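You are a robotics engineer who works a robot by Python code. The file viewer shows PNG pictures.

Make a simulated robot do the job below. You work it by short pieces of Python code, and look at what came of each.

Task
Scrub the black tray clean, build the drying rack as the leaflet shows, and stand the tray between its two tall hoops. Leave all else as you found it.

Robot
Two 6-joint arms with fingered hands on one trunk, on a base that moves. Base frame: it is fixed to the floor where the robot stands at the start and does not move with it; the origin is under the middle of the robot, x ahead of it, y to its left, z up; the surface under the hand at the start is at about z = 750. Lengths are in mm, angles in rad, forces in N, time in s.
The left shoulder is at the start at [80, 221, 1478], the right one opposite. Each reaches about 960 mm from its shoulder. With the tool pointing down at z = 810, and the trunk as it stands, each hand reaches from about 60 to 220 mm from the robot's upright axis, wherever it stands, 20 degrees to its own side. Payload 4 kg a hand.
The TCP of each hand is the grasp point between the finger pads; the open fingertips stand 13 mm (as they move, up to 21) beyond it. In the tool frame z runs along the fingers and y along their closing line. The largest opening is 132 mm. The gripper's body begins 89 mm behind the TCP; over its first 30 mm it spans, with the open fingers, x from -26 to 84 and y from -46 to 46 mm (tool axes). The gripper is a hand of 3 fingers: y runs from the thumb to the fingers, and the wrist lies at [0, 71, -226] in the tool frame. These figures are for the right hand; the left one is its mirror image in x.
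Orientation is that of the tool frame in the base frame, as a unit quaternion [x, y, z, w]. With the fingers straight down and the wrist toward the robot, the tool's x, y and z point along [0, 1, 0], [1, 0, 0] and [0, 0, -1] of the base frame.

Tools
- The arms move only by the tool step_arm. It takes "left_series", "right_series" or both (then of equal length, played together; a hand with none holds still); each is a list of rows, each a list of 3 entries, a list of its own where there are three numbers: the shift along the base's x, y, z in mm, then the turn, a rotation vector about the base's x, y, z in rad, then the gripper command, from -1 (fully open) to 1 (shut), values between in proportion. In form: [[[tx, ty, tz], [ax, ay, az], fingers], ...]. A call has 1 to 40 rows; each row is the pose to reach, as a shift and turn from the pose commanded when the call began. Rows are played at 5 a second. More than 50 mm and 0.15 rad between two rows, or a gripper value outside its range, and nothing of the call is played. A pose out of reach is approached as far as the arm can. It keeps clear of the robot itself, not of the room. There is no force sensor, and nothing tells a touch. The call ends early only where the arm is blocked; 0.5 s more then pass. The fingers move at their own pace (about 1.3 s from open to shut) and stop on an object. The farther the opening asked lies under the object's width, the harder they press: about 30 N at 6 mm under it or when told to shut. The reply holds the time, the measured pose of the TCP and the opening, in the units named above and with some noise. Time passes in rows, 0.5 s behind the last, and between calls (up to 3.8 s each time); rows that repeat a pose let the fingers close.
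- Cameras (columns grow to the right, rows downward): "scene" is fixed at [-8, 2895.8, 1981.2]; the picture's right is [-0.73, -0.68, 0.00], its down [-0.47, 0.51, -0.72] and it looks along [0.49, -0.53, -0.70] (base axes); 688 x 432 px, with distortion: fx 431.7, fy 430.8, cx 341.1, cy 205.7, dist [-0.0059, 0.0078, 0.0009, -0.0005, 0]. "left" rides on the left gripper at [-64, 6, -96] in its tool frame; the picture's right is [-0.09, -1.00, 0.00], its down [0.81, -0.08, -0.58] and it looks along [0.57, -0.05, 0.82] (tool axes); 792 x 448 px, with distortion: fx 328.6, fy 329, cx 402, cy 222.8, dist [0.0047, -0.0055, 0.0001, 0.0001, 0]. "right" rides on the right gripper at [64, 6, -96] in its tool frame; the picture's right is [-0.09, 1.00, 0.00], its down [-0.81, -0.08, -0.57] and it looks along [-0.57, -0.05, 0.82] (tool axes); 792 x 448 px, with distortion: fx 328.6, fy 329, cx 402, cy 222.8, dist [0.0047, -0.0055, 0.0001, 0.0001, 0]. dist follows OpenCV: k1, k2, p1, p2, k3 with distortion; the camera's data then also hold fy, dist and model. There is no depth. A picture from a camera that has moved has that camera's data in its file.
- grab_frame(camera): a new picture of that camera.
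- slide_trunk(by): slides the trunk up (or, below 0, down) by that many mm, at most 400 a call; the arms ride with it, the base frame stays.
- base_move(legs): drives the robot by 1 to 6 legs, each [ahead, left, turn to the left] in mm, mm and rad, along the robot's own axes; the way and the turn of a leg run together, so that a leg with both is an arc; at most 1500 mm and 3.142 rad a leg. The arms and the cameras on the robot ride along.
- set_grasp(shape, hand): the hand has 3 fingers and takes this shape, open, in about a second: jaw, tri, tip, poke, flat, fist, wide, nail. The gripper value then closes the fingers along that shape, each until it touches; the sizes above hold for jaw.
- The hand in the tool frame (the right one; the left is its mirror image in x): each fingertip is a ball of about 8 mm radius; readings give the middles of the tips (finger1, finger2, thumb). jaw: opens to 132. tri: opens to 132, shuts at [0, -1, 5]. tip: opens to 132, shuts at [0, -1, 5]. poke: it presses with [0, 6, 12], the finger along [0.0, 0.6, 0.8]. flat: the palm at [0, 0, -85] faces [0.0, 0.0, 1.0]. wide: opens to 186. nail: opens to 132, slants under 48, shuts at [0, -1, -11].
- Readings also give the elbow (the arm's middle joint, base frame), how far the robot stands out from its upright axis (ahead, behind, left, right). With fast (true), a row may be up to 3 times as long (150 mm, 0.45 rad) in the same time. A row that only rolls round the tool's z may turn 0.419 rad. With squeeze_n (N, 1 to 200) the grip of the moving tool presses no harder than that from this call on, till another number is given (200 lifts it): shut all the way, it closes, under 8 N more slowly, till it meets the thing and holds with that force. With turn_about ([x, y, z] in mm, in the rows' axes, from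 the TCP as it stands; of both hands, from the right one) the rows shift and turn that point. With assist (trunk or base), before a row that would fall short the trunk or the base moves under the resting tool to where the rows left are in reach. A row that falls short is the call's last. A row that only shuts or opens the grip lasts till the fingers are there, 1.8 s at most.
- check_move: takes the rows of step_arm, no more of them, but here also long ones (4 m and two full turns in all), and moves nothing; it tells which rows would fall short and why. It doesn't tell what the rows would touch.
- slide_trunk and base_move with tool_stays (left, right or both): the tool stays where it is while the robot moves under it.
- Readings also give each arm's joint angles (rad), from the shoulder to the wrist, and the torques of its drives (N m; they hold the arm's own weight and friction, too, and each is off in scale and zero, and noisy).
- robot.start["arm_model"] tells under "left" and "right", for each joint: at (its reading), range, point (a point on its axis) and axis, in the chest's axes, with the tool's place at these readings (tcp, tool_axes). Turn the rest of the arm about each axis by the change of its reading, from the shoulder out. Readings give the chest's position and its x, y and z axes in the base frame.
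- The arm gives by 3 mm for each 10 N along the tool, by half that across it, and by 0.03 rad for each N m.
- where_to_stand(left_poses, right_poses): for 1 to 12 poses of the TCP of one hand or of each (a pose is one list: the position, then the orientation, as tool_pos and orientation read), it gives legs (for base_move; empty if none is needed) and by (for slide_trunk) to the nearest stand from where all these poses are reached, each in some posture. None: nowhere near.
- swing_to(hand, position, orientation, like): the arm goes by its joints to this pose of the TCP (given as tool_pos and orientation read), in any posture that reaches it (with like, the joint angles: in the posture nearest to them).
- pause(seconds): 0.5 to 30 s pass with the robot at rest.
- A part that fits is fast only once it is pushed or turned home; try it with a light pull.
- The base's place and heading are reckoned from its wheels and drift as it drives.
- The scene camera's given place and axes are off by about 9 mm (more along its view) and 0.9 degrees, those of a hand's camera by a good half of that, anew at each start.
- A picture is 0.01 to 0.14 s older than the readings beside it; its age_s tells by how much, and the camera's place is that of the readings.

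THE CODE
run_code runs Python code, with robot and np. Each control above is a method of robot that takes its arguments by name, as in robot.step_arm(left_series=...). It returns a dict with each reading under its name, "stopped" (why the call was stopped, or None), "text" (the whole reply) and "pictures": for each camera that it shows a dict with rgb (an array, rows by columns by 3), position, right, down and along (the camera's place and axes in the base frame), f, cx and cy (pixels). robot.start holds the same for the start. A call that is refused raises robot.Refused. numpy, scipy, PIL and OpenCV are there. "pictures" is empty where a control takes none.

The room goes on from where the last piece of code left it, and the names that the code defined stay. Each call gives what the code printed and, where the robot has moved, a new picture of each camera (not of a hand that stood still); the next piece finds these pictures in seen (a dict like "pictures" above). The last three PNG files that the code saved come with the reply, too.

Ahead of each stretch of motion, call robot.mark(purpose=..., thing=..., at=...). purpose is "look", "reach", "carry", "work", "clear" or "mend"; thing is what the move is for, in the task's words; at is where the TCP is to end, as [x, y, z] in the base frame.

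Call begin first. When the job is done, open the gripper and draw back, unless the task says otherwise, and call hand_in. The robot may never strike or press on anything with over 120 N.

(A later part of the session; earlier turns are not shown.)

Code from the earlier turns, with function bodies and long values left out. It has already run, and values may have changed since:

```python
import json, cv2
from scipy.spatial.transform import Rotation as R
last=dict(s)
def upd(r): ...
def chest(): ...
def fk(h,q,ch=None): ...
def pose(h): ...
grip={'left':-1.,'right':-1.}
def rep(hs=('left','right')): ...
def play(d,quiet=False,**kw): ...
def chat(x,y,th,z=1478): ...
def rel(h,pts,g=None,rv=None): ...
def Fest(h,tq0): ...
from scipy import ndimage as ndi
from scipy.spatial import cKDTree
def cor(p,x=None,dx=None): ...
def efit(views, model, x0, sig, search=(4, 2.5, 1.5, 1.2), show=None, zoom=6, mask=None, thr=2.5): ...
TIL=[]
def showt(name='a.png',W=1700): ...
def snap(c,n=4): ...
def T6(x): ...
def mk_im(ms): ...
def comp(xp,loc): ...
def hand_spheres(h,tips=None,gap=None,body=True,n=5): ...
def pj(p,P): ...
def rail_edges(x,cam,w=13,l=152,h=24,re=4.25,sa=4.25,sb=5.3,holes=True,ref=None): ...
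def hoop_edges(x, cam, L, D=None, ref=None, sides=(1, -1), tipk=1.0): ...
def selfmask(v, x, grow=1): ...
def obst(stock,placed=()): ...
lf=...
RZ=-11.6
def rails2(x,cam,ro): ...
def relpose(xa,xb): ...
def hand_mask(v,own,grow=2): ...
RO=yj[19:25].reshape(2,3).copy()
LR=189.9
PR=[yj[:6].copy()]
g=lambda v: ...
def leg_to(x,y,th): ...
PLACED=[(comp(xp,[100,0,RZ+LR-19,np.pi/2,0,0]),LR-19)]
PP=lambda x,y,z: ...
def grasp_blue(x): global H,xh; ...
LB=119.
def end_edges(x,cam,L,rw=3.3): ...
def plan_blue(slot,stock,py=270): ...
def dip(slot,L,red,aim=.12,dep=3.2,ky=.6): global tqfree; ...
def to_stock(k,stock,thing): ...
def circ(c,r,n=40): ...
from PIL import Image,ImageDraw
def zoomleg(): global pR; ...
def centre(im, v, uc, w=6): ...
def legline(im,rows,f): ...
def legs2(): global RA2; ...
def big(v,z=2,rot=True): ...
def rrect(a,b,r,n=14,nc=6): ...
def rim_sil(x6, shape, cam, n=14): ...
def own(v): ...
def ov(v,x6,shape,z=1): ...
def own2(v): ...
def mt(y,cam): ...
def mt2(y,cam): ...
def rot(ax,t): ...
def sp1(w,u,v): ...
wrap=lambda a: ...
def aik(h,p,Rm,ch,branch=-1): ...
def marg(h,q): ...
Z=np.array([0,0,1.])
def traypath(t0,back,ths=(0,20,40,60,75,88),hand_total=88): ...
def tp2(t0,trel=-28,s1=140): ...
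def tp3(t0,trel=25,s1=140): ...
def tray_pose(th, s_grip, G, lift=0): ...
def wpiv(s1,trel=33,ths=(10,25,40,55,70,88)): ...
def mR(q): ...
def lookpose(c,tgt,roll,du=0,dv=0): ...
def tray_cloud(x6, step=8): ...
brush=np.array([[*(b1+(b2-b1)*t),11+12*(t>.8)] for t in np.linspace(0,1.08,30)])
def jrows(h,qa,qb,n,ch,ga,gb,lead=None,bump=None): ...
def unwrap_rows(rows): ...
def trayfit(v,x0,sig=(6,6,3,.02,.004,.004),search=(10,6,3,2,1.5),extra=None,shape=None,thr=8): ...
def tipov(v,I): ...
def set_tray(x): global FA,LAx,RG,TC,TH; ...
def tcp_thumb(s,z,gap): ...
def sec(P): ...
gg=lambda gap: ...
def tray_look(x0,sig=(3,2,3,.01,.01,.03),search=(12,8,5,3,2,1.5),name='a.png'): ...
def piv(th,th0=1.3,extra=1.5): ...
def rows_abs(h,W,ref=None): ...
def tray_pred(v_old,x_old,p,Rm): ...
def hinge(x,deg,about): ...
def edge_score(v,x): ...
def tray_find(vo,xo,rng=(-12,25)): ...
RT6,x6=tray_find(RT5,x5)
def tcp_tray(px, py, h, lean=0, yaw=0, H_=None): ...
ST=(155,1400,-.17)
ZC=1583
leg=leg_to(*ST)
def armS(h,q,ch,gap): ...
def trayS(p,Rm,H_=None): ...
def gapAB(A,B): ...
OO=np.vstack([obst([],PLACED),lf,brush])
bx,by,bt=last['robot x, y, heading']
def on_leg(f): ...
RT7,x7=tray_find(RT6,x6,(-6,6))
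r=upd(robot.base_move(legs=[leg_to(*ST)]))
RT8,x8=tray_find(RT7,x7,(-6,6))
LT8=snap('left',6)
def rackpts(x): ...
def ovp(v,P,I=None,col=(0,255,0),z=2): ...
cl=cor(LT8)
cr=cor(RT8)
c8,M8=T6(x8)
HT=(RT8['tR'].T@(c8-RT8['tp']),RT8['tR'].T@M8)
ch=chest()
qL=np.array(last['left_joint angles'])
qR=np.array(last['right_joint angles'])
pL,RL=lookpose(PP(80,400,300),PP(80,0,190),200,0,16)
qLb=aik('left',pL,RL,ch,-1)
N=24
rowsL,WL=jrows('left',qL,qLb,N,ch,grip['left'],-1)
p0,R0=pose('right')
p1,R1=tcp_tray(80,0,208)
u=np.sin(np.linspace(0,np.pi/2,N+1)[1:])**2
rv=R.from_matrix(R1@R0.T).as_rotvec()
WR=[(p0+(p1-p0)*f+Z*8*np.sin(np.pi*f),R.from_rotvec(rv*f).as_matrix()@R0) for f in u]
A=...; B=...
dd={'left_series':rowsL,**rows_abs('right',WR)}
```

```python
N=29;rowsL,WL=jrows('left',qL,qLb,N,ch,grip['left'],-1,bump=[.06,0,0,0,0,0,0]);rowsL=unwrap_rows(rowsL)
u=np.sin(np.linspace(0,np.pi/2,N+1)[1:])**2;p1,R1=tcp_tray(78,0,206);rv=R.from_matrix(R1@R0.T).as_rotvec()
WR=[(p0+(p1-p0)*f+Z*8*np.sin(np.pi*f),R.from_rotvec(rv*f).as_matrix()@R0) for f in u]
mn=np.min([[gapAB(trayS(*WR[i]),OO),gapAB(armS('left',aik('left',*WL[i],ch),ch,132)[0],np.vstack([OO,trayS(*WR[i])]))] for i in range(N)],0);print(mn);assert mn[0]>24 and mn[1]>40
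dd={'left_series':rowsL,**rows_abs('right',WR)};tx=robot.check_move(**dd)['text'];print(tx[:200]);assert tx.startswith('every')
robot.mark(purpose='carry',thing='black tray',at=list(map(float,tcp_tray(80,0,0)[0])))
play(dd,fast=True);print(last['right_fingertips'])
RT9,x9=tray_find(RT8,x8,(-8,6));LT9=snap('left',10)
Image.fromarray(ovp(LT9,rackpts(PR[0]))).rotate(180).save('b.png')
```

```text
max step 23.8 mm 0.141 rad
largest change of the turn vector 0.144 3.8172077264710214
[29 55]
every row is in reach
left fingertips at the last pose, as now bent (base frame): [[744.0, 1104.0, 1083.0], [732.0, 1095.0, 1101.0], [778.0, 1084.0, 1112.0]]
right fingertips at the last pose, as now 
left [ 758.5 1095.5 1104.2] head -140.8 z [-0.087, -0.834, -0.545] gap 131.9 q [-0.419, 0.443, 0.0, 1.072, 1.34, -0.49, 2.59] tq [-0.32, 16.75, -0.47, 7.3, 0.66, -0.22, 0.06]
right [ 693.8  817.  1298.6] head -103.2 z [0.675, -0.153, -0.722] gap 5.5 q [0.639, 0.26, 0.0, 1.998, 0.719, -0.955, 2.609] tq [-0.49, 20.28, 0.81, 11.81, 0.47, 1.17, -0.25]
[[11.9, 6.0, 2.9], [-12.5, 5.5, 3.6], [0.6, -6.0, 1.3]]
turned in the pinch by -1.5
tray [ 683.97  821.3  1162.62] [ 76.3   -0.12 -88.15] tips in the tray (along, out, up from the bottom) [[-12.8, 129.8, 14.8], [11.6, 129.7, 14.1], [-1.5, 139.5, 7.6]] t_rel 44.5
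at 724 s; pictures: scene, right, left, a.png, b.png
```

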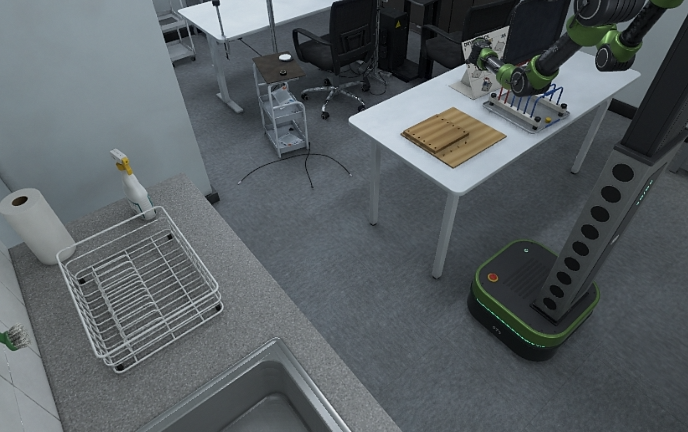

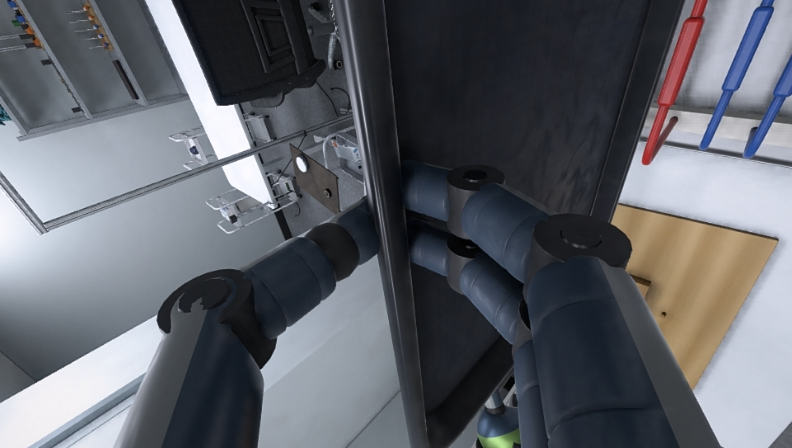

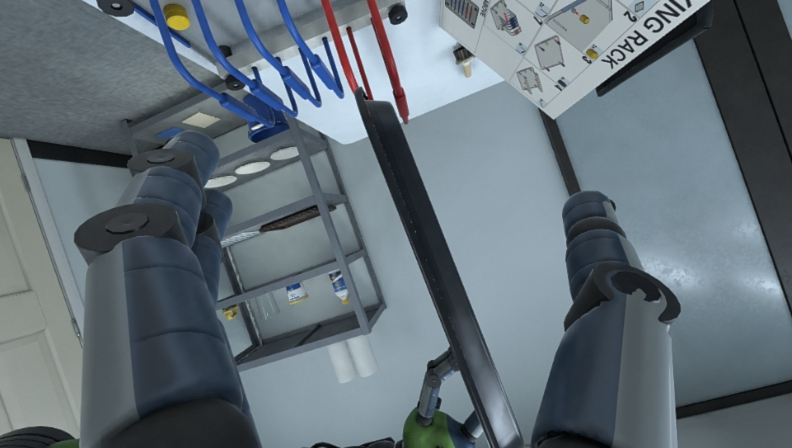

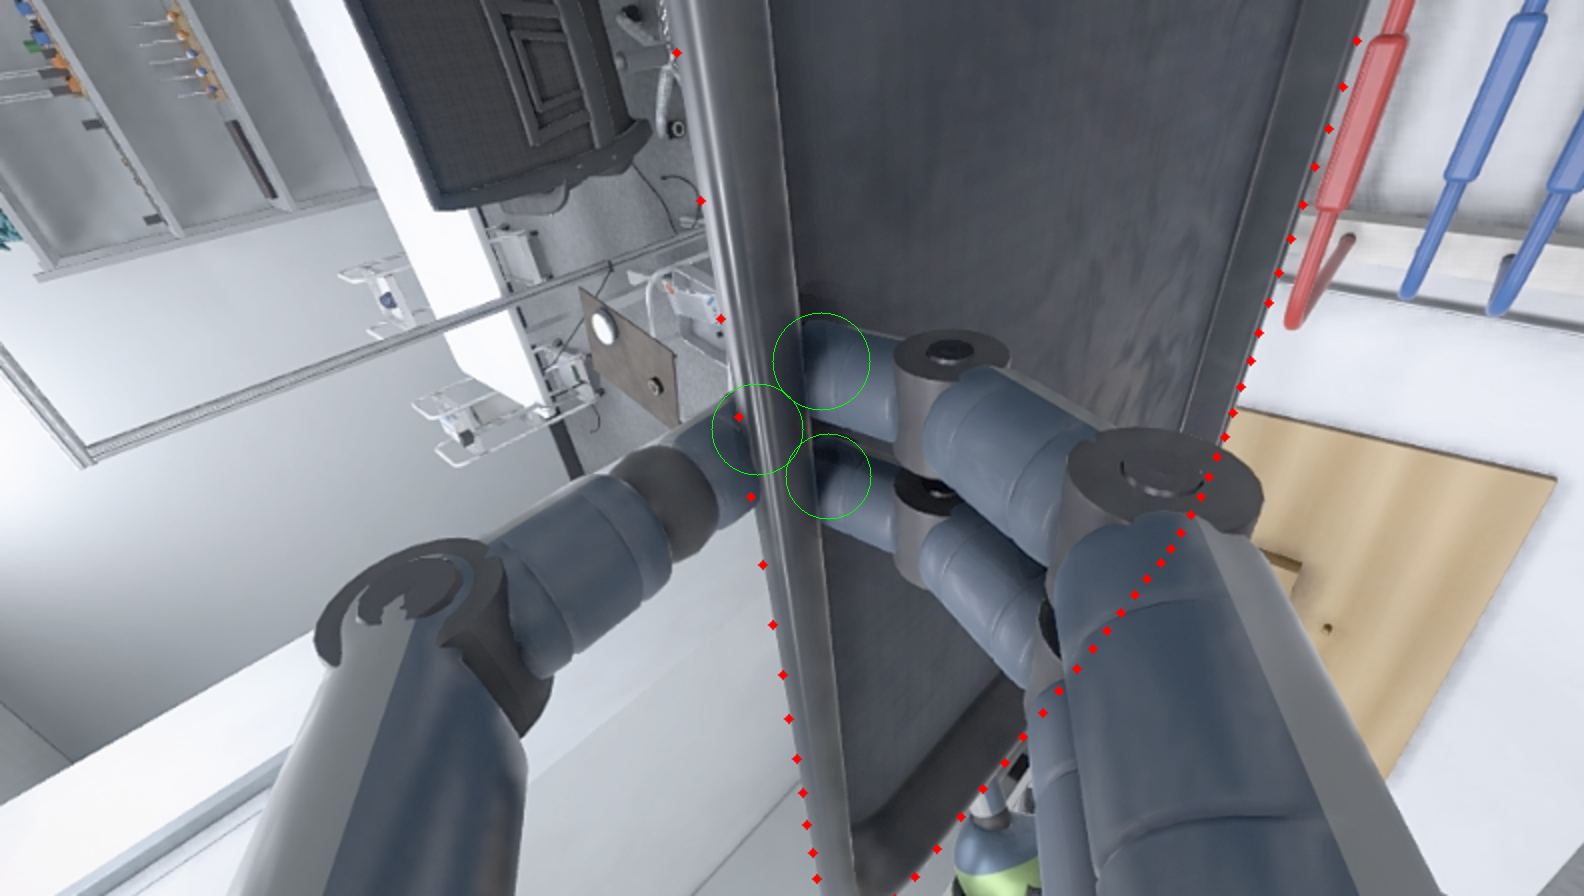

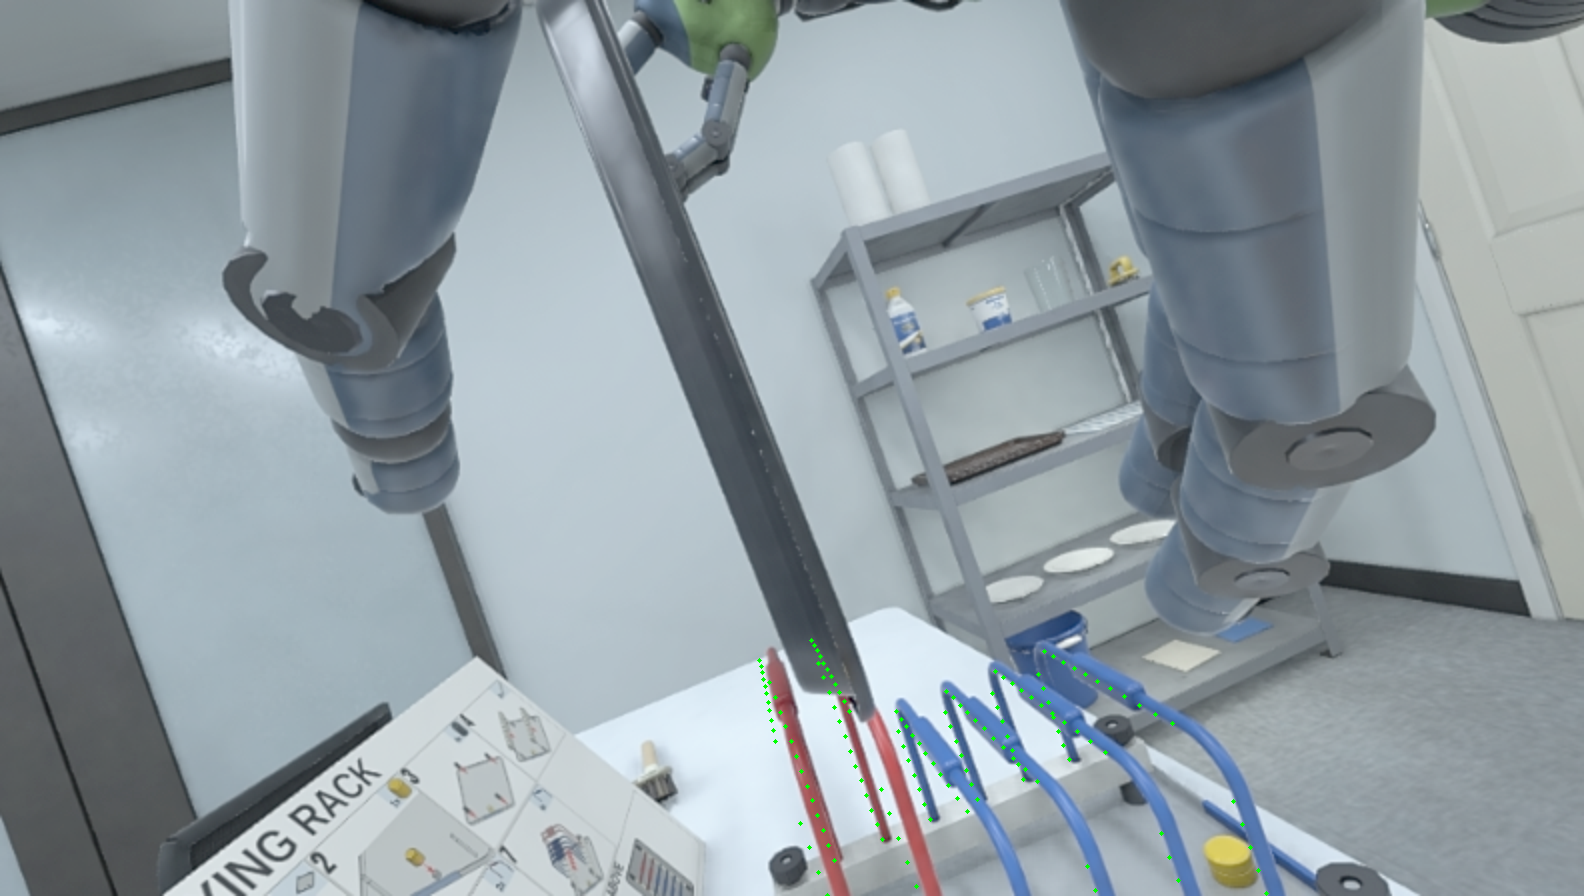

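```python
SL=[(100,LR),(60,LR),(20,LB),(-20,LB),(-60,LB),(-100,LB)]
def hoop_at(xp_,i,lean): s,L=SL[i];return comp(comp(xp_,[s,0,RZ-10,np.pi/2,0,lean]),[0,0,L-9.3,0,0,0])
print(relpose(PR[0],hoop_at(PR[0],0,.02)))
cl=cor(LT9);cr=cor(RT9);print('left cam in rack',relpose(PR[0],np.r_[cl['position'],0,0,0])[:3]-[0,0,RZ],'right',relpose(PR[0],np.r_[cr['position'],0,0,0])[:3]-[0,0,RZ])
Image.fromarray(g(LT9)[0:150,290:440]).rotate(180).resize((1200,1200),Image.BICUBIC).save('a.png')
```

```text
[103.61  -0.   158.96   1.57   0.     0.02]
left cam in rack [ 78.49 405.36 309.34] right [  1.11 -66.92 558.22]
at 724 s; pictures: a.png
```

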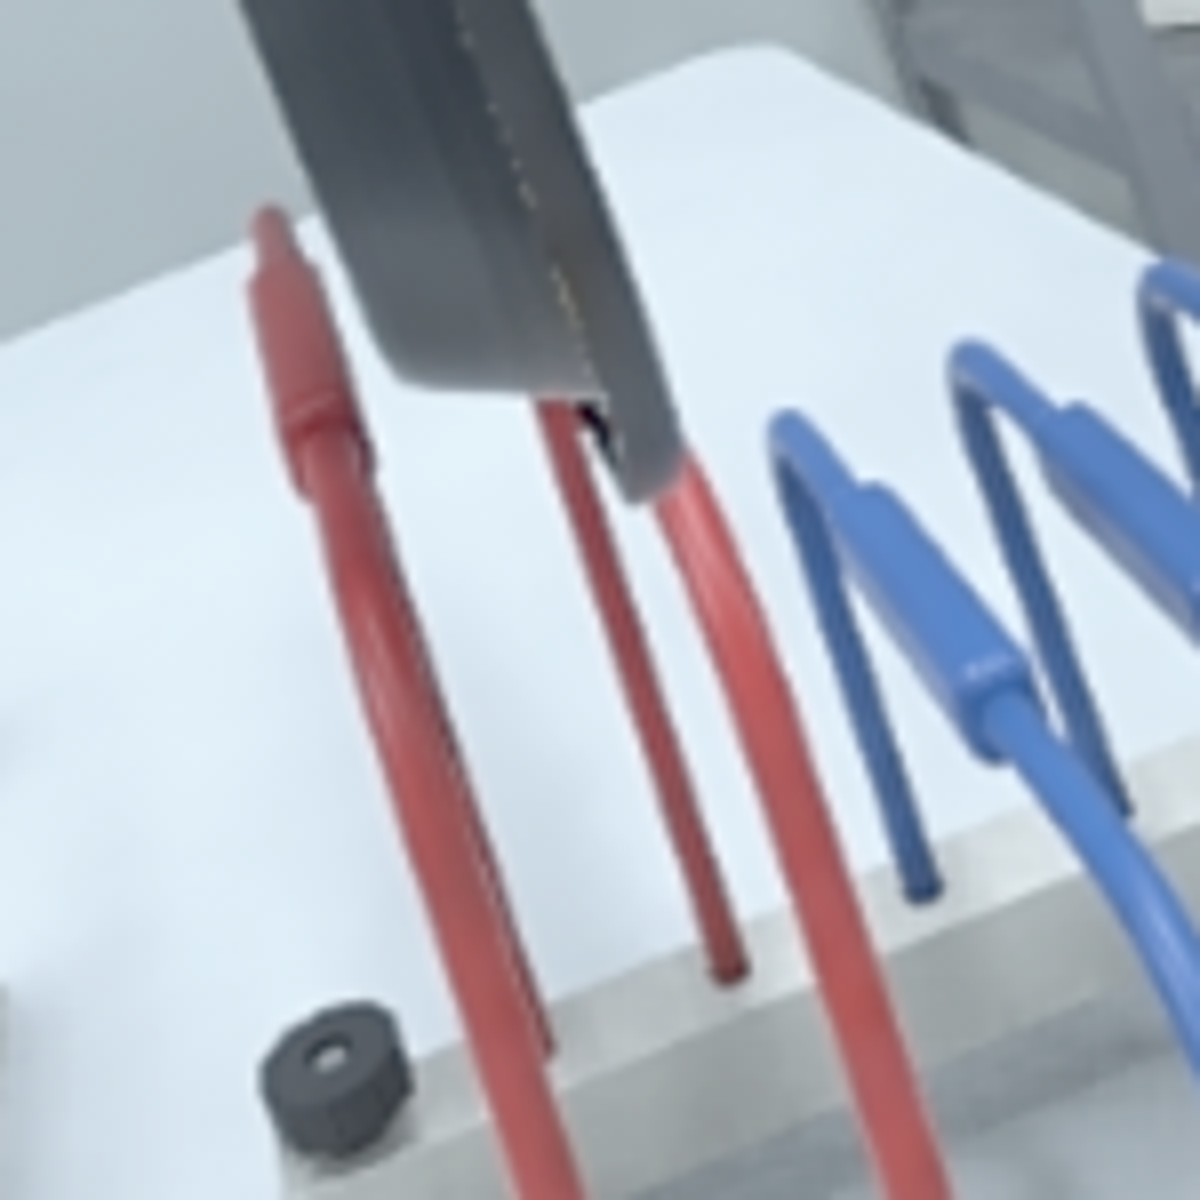

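```python
def side_edges(x,D,cam):
    # near short side of the tray seen edge-on: rim top, back face, and the lower end of the lip
    c,M=T6(x);t=np.linspace(-100,104,26);A=np.c_[0*t+198,t,0*t+1.6];t2=np.linspace(-100,110,26);B=np.c_[0*t2+182,t2,0*t2+1.6-D]
    cl_=M.T@(cam-c)
    if cl_[2]<1.6-D: B[:,0]=-182
    if cl_[2]>1.6: A[:,0]=-198
    cc=np.array([203.1-46.7,151.7-46.7]);d=cl_[:2]-cc;r=46.7;a=np.arctan2(d[1],d[0])+np.arccos(r/np.linalg.norm(d));e=cc+r*np.array([np.cos(a),np.sin(a)])
    Cc=np.array([[e[0],e[1],z] for z in(-.5,-1.3,-2)])
    return np.vstack([A,B,Cc])@M.T+c,np.vstack([np.tile(M[:,1],(52,1)),np.tile(M[:,2],(3,1))])
def traymask(v,x,grow=2):
    cv=cor(v);uv=pj(cv,tray_cloud(x,step=10)[:,:3]);uv=uv[uv[:,0]>-1500];m=np.zeros((448,792),np.uint8);cv2.fillConvexPoly(m,cv2.convexHull(uv.round().astype(np.int32)),1);return ndi.binary_dilation(m>0,iterations=grow)
def rackfit(v,x0,lean0,xtray,sig=(6,6,4,.01,.006,.006),search=(7,4,2.5,1.5,1.2),hs=range(6),show=1,grow=5):
    m=hand_mask(v,v,6)|(traymask(v,xtray,grow) if xtray is not None else False);refs=[hoop_at(x0,i,lean0[i]) for i in range(6)];cv=cor(v);own_=[]
    def model(y,cam):
        out=[hoop_edges(hoop_at(y[:6],i,y[6+i]),cam,SL[i][1]-20,ref=refs[i]) for i in hs]+[rail_edges(comp(y[:6],[RO[i][0],s*100+RO[i][1],RZ+RO[i][2],0,0,0]),cam,w=13.05,l=152,h=23.7,ref=comp(x0,[0,s*100,RZ,0,0,0])) for i,s in enumerate((-1,1))]
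        own_[:]=[len(o[0]) for o in out];return np.vstack([o[0] for o in out]),np.vstack([o[1] for o in out])
    def mask(i,uv,P):
        ok=mk_im([m])(i,uv,P);k=np.repeat(np.arange(len(own_)),own_)
        for j,ih in enumerate(hs): ok&=np.where(k==j,selfmask(v,refs[ih])(P),True)
        return ok
    return efit([v],model,np.r_[x0,lean0],np.r_[sig,[.04]*6],search=search,mask=mask,show=show)
TIL.clear();yL,sdL=rackfit(LT9,PR[0]+[-4,0,0,0,0,0],np.array([-.02,-.02,0,0,0,0]),x9,grow=9);print('left',yL[:3],np.degrees(yL[3:]),sdL[:3])
yR,sdR=rackfit(RT9,PR[0]+[-4,0,0,0,0,0],yL[6:],x9,hs=range(1,5),grow=2);print('right',yR[:3],np.degrees(yR[3:]),sdR[:3])
mL=hand_mask(LT9,LT9,5)
zL,sd=efit([LT9],lambda y,cam:side_edges(y[:6],y[6],cam),np.r_[x9,22],[6,2,4,.004,.002,.02,3],search=(12,7,4,2,1.5),mask=mk_im([mL]),show=1,thr=8);print('tray left',zL[:3],np.degrees(zL[3:6]),zL[6],sd)
def report(xp_,x,D,tag):
    c,M=T6(x);cp_,Mp_=T6(xp_);f=lambda p:(Mp_.T@(c+M@np.array(p)-cp_)-[0,0,RZ]).round(1);e=np.degrees(relpose(xp_,x)[3:])
    print(tag,'lower lip: left end',f([157,151.7,1.6]),'middle',f([0,151.7,1.6]),'right end',f([-157,151.7,1.6]),'back face low',f([0,134,1.6-D]),'top lip',f([0,-151.7,1.6]),'angles',e)
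report(yL[:6],zL[:6],zL[6],'L');report(yR[:6],x9,zL[6],'R')
print('red tops x',[(relpose(y[:6],hoop_at(y[:6],i,y[6+i]))[0]).round(1) for y in(yL,yR) for i in(0,1)]);showt('a.png')
```

```text
left [620.44 843.74 816.33] [-13.47   0.28   0.26  -2.07  -2.05  -1.95  -0.31  -0.3   -0.19] [0.17 0.27 0.2 ]
right [621.6  842.52 815.14] [-13.39   0.21   0.58  -2.07  -2.04  -2.02  -0.37  -0.3   -0.19] [0.17 0.26 0.94]
tray left [ 682.65  821.78 1158.88] [ 76.32  -0.1  -88.2 ] 22.111872226027238 [1.06 1.93 0.93 0.   0.   0.   0.24]
L lower lip: left end [ 58.9 151.3 202.4] middle [ 58.3  -5.7 202.9] right end [  57.7 -162.7  203.3] back face low [ 80.9  -5.7 220. ] top lip [ 66.4  -4.9 506.2] angles [ 89.78   0.16 -88.47]
R lower lip: left end [ 59.2 153.1 206.5] middle [ 58.4  -3.9 207.8] right end [  57.5 -160.9  209. ] back face low [ 81.   -3.9 224.8] top lip [ 67.1  -1.5 511. ] angles [ 89.69   0.46 -88.36]
red tops x [np.float64(93.5), np.float64(53.5), np.float64(93.5), np.float64(53.6)]
at 724 s; pictures: a.png
```

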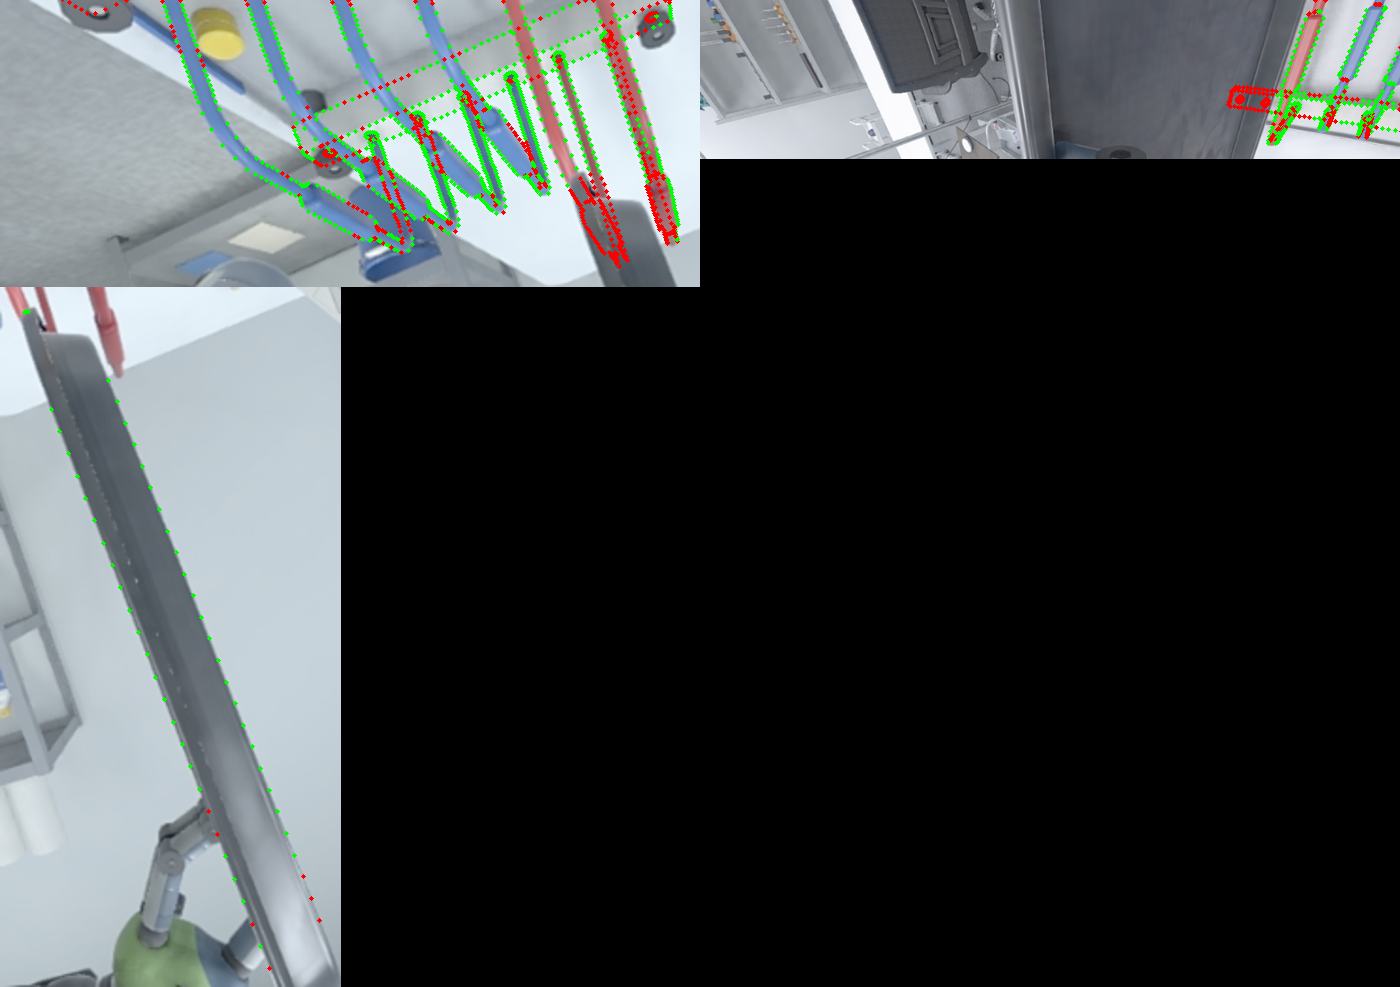

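```python
Mp2=R.from_euler('z',yR[3]).as_matrix();d=Mp2@[4.4,4.5,-21]
play(rel('right',[d*[.5,.5,.2],d*[.9,.9,.6],d*[1,1,.9],d],rv=[np.radians([0,0,.25])*f for f in(.5,.9,1,1)]))
def both(vo,xo,name='b.png',rng=(-4,4),hsR=range(1,5)):
    global yL,yR,zL,LT,RT,xR
    RT,xR=tray_find(vo,xo,rng);LT=snap('left',10);TIL.clear()
    xg=comp(yL[:6],relpose(yR[:6],xR));yL,_=rackfit(LT,yL[:6],yL[6:],xg,sig=(3,3,3,.01,.006,.006),grow=5,search=(5,3,2,1.2))
    yR,_=rackfit(RT,yR[:6],yL[6:],xR,sig=(3,3,3,.01,.006,.006),hs=hsR,grow=2,search=(5,3,2,1.2),show=0);xg=comp(yL[:6],relpose(yR[:6],xR))
    zL,_=efit([LT],lambda y,cam:side_edges(y[:6],y[6],cam),np.r_[xg,22.1],[4,2,4,.004,.002,.02,.3],search=(8,4,2,1.5),mask=mk_im([hand_mask(LT,LT,5)]),show=1,thr=8)
    report(yL[:6],zL[:6],zL[6],'L');report(yR[:6],xR,zL[6],'R');print('red tops x',[(relpose(yL[:6],hoop_at(yL[:6],i,yL[6+i]))[0]).round(1) for i in(0,1)],'rack',yL[:3],np.degrees(yL[3]))
    TIL.append(np.array(Image.fromarray(g(LT)[0:150,290:440]).rotate(180).resize((700,700),Image.BICUBIC)));showt(name)
both(RT9,x9);print(last['right_fingertips'])
```

```text
right [ 701.7  821.8 1277.7] head -102.9 z [0.673, -0.148, -0.725] gap 5.5 q [0.627, 0.236, 0.0, 1.963, 0.744, -0.909, 2.564] tq [-1.05, 19.55, 0.36, 11.97, 0.49, 1.22, -0.18]
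turned in the pinch by 0.0
tray [ 688.93  825.04 1141.85] [ 76.64  -0.05 -88.01] tips in the tray (along, out, up from the bottom) [[-12.9, 129.8, 14.9], [11.5, 129.8, 14.3], [-1.6, 139.6, 7.8]] t_rel 44.3
L lower lip: left end [ 61.3 156.9 181.4] middle [ 61.4  -0.1 182.7] right end [  61.5 -157.1  184. ] back face low [ 83.8   0.1 199.7] top lip [ 70.7   2.5 485.9] angles [ 90.03   0.49 -88.25]
R lower lip: left end [ 61.2 157.4 185.9] middle [ 61.4   0.4 187.2] right end [  61.6 -156.6  188.4] back face low [ 83.8   0.6 204.2] top lip [ 71.    2.9 490.4] angles [ 90.06   0.46 -88.18]
red tops x [np.float64(93.5), np.float64(53.6)] rack [620.38 843.77 816.38] -13.46307268681936
[[11.9, 6.0, 2.9], [-12.5, 5.5, 3.6], [0.6, -6.0, 1.3]]
at 725 s; pictures: scene, right, a.png, b.png
```

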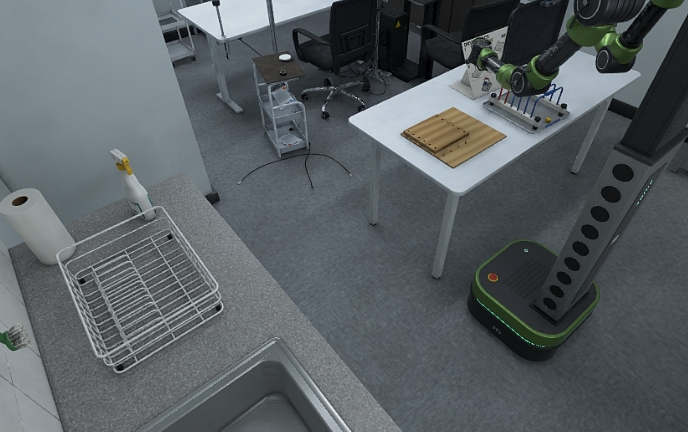

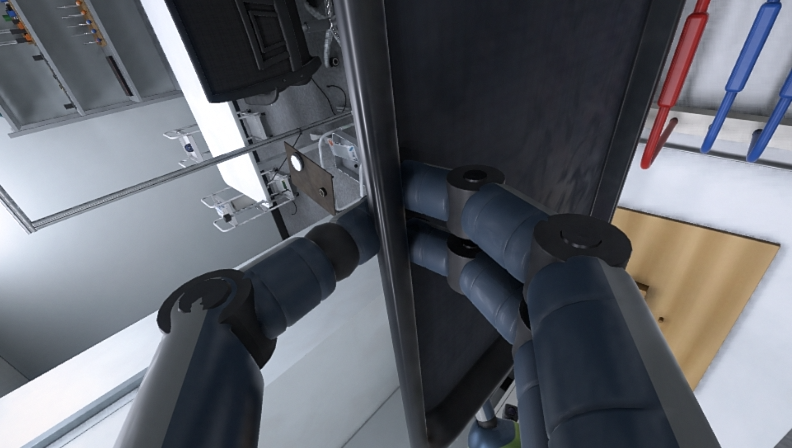

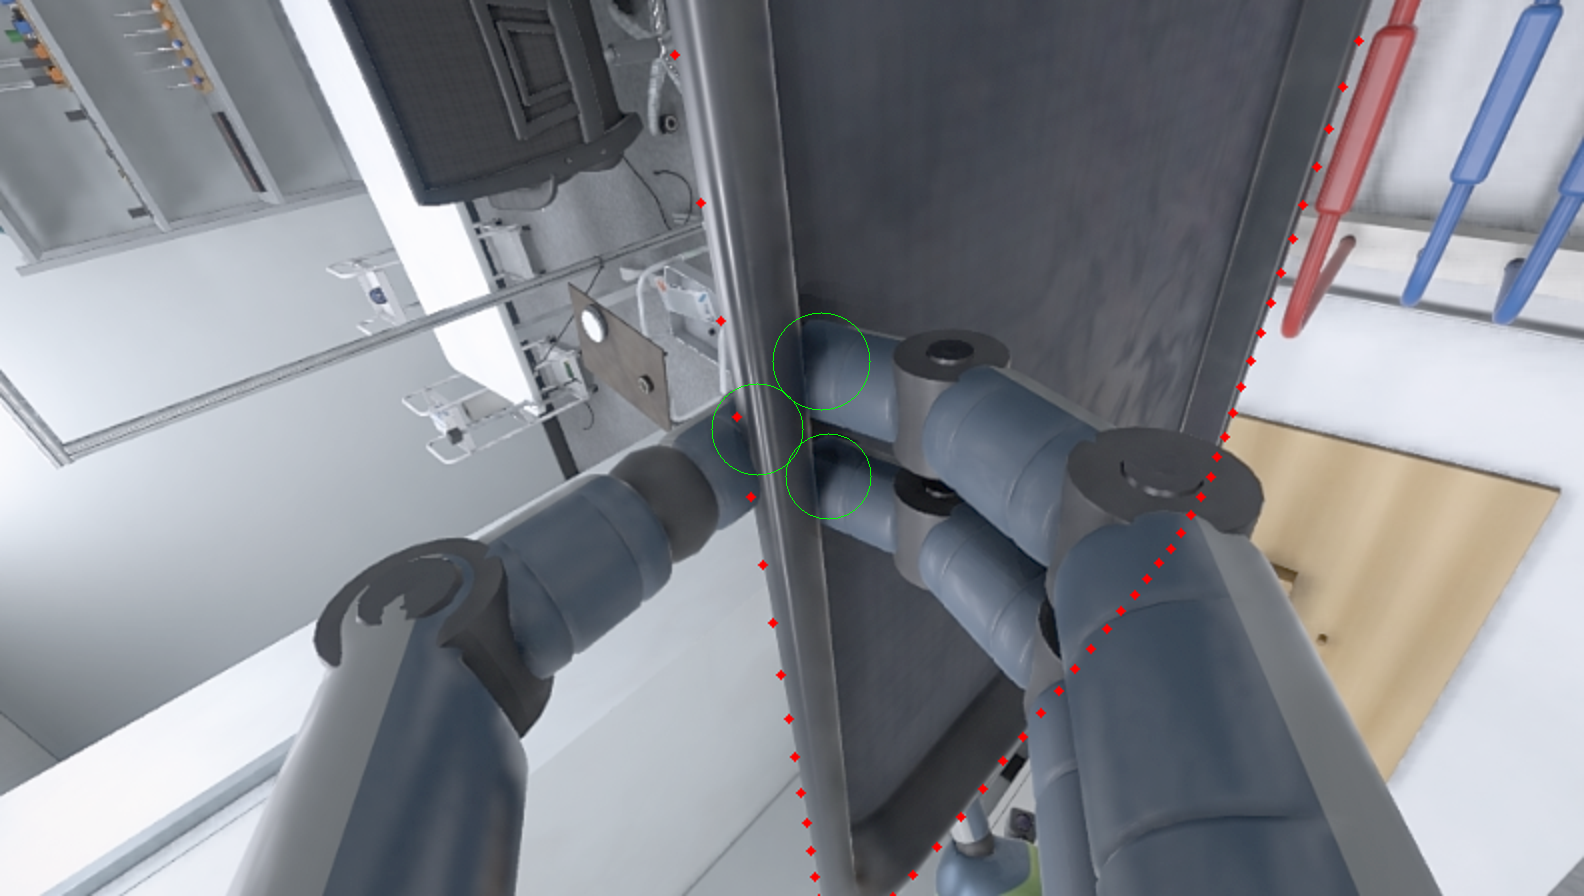

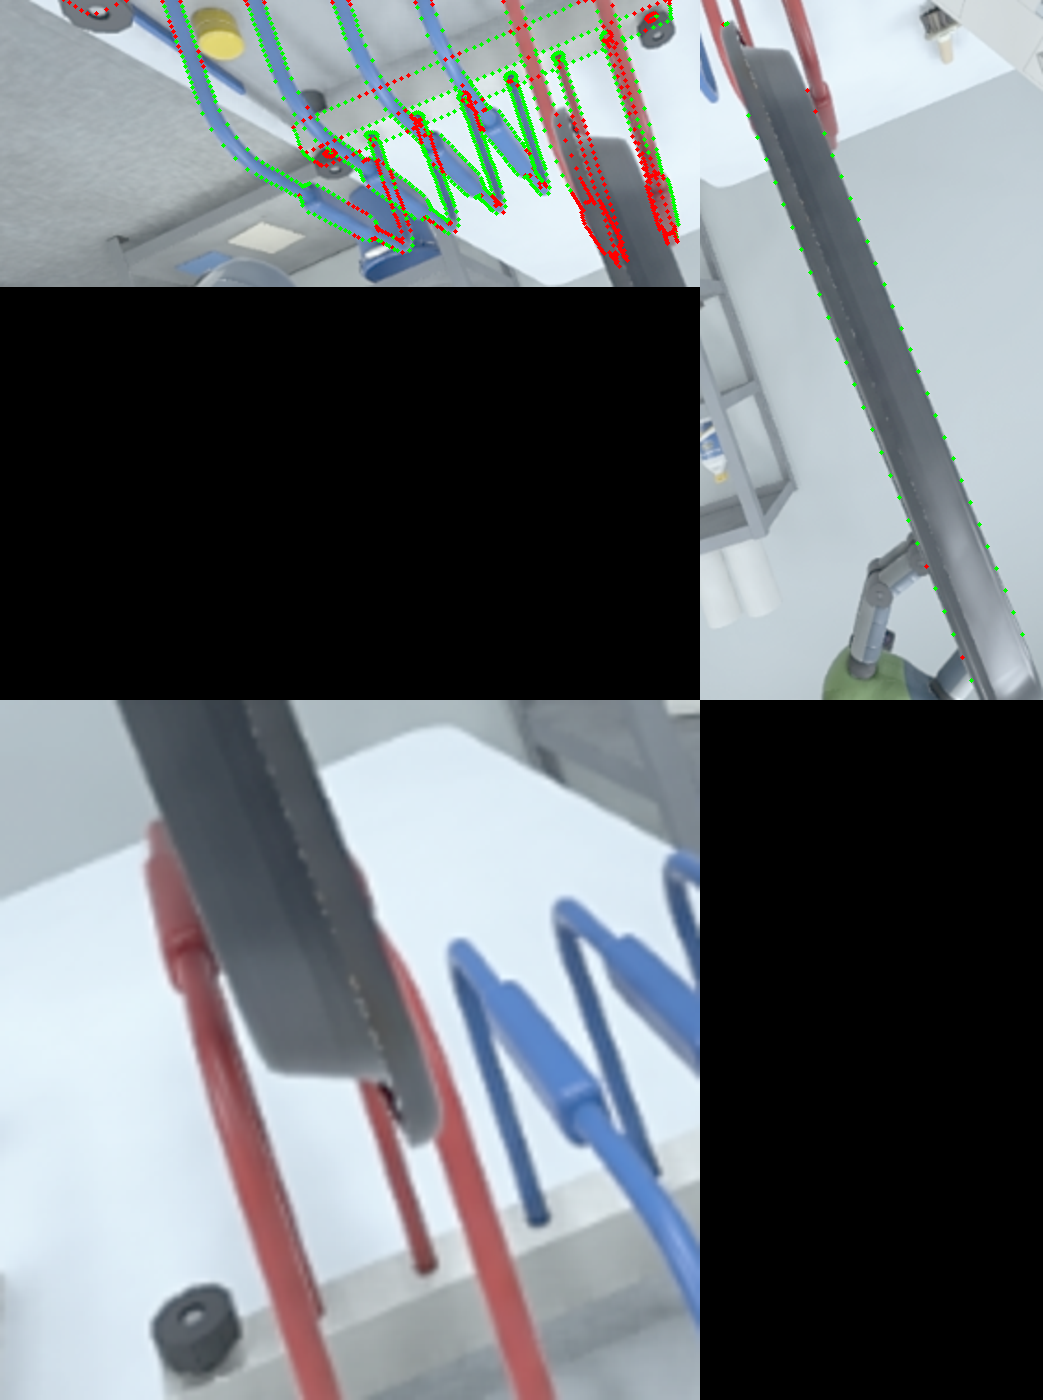

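```python
tqR1=np.array(last['right_joint torques'])
play(rel('right',[Mp2@p for p in([.7,0,-3],[.9,0,-9],[.9,0,-16],[.7,0,-23],[.7,0,-30],[.8,0,-34])]));print(Fest('right',tqR1)[0],last['right_fingertips'])
both(RT,xR)
```

```text
right [ 701.5  821.5 1242.9] head -102.8 z [0.675, -0.147, -0.723] gap 5.5 q [0.625, 0.197, 0.0, 1.904, 0.799, -0.838, 2.477] tq [-0.52, 19.65, 0.38, 12.24, 0.59, 1.06, -0.23]
[ 1.42 -0.06 -0.63] [[11.9, 6.0, 2.9], [-12.5, 5.5, 3.6], [0.1, -6.8, 0.6]]
turned in the pinch by -0.5
tray [ 689.27  824.87 1106.98] [ 76.03   0.48 -87.55] tips in the tray (along, out, up from the bottom) [[-14.2, 129.6, 14.7], [10.3, 129.9, 14.3], [-2.4, 140.6, 7.7]] t_rel 43.9
L lower lip: left end [ 61.8 155.1 146.9] middle [ 60.6  -1.9 148.7] right end [  59.4 -158.9  150.5] back face low [ 83.3  -1.9 165.7] top lip [ 70.    1.5 451.9] angles [ 89.57   0.66 -88.23]
R lower lip: left end [ 62.5 154.6 150.2] middle [ 61.2  -2.4 152. ] right end [  60.  -159.4  153.7] back face low [ 84.1  -2.4 168.8] top lip [ 73.1   0.9 455.1] angles [ 89.53   0.63 -87.76]
red tops x [np.float64(93.5), np.float64(53.7)] rack [620.3  843.62 816.25] -13.448460645640715
at 726 s; pictures: scene, right, a.png, b.png
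```

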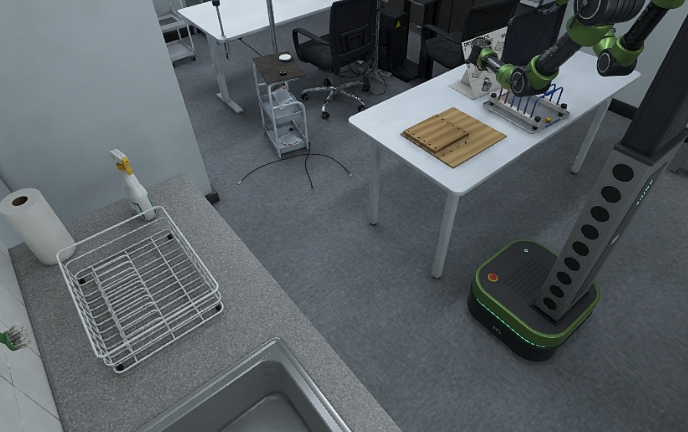

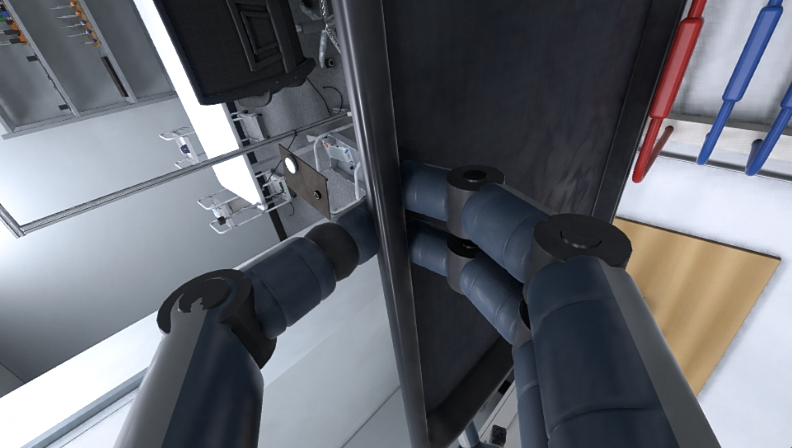

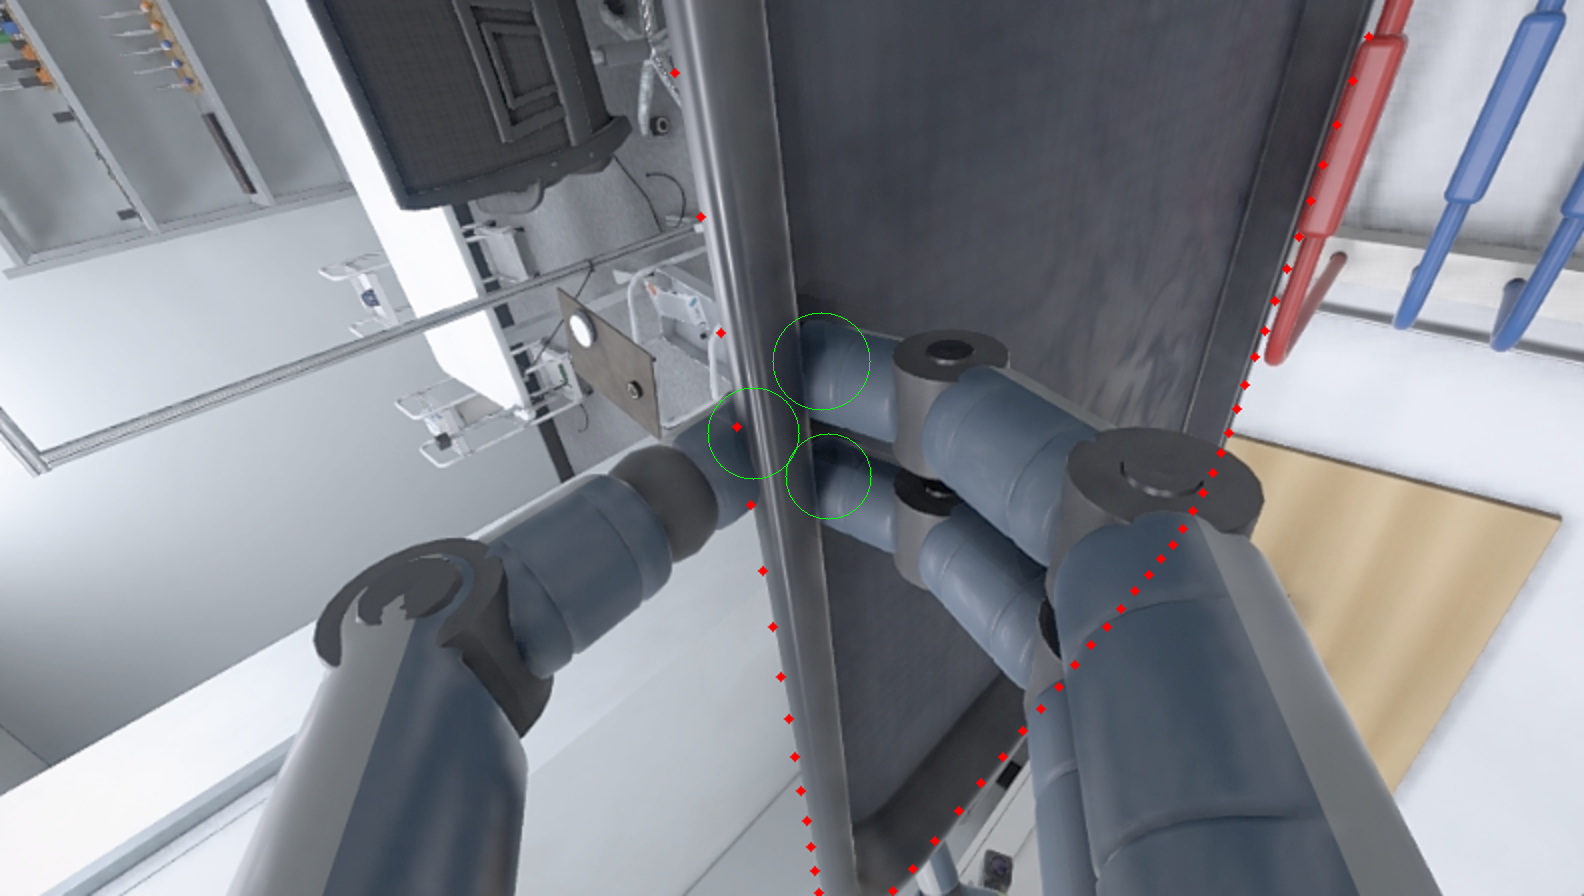

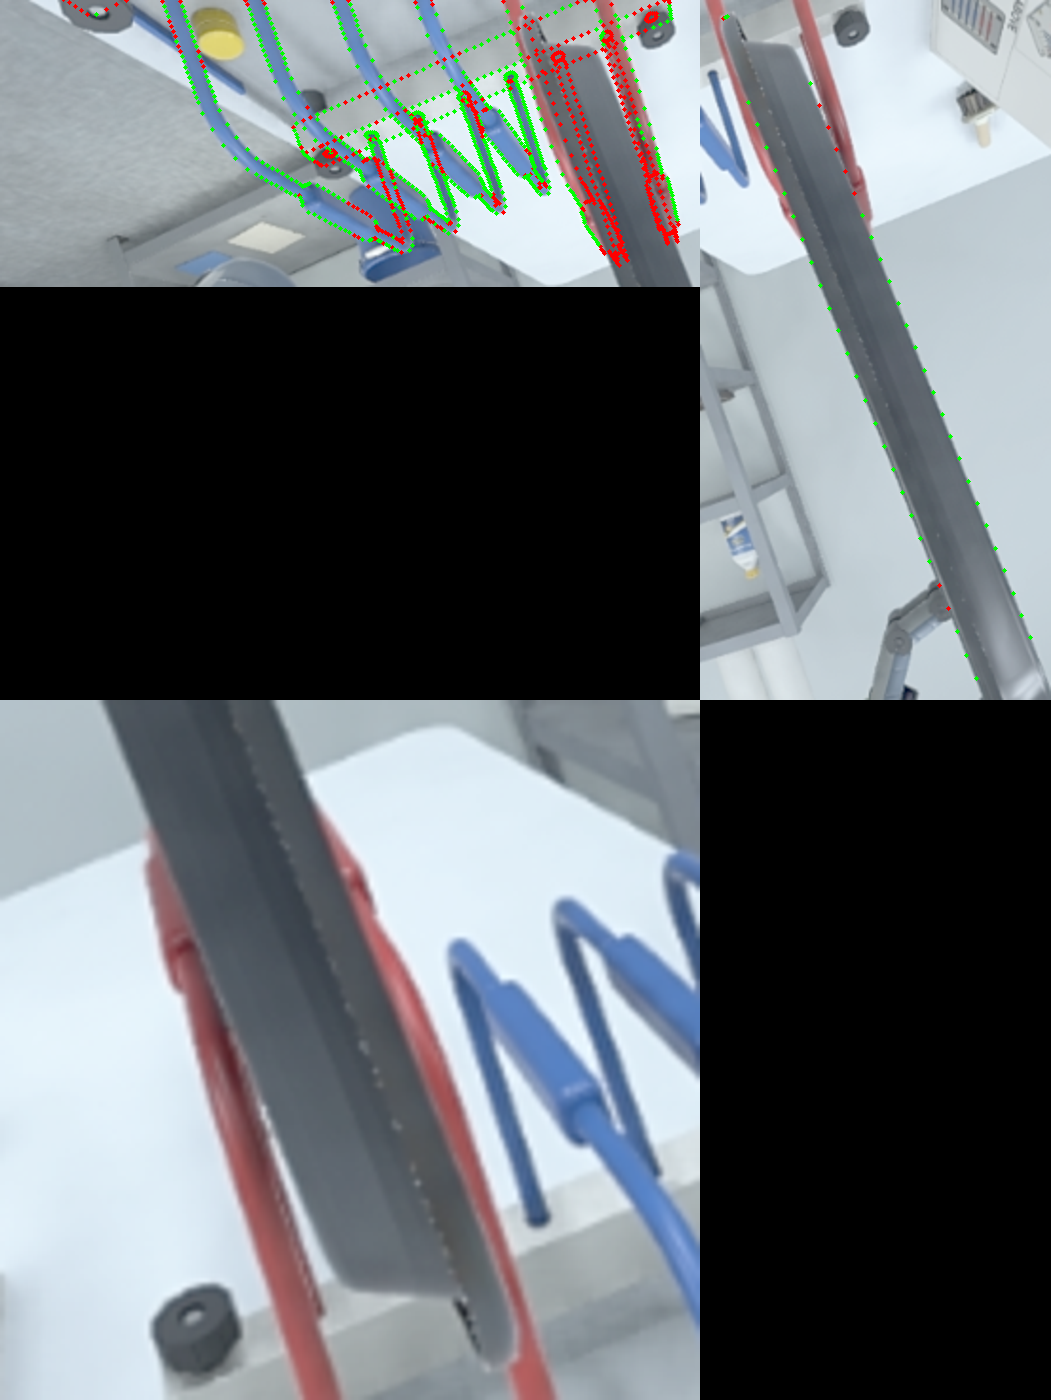

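```python
fs=np.array([.05,.17,.33,.5,.67,.82,.94,1]);rv=Mp2@np.radians([.6,0,.4])
dd=rel('right',[Mp2@[8.6*f**.75,-.8*f,-138*f] for f in fs],rv=[rv*min(1,f*1.5) for f in fs]);tx=robot.check_move(**dd)['text'];assert tx.startswith('every')
play(dd);print(last['right_fingertips'])
both(RT,xR,hsR=range(1,5));tqR1=np.array(last['right_joint torques'])
```

```text
right [ 708.8  818.7 1104.6] head -102.8 z [0.676, -0.141, -0.723] gap 5.5 q [0.62, 0.138, 0.0, 1.566, 1.183, -0.609, 1.981] tq [-0.35, 19.19, 0.29, 13.1, 0.6, 0.68, -0.29]
[[11.9, 6.0, 2.9], [-12.0, 6.3, 3.0], [0.1, -6.9, 2.4]]
turned in the pinch by -2.0
tray [692.63 823.83 968.46] [ 75.88   0.38 -85.9 ] tips in the tray (along, out, up from the bottom) [[-14.8, 129.5, 13.9], [9.1, 129.7, 14.6], [-3.0, 139.6, 5.9]] t_rel 42.2
L lower lip: left end [ 69.8 154.7  11.9] middle [69.4 -2.3 12. ] right end [  69.  -159.3   12.1] back face low [91.9 -2.4 29. ] top lip [ 79.5  -2.2 315.3] angles [ 89.85   0.03 -88.08]
R lower lip: left end [ 62.8 154.9  12.4] middle [61.  -2.1 12.5] right end [  59.2 -159.1   12.6] back face low [84.2 -2.4 28.6] top lip [ 82.7  -2.2 315.1] angles [ 89.34   0.03 -85.9 ]
red tops x [np.float64(93.5), np.float64(53.5)] rack [620.1  843.24 815.85] -13.426678402432215
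at 728 s; pictures: scene, right, a.png, b.png
```

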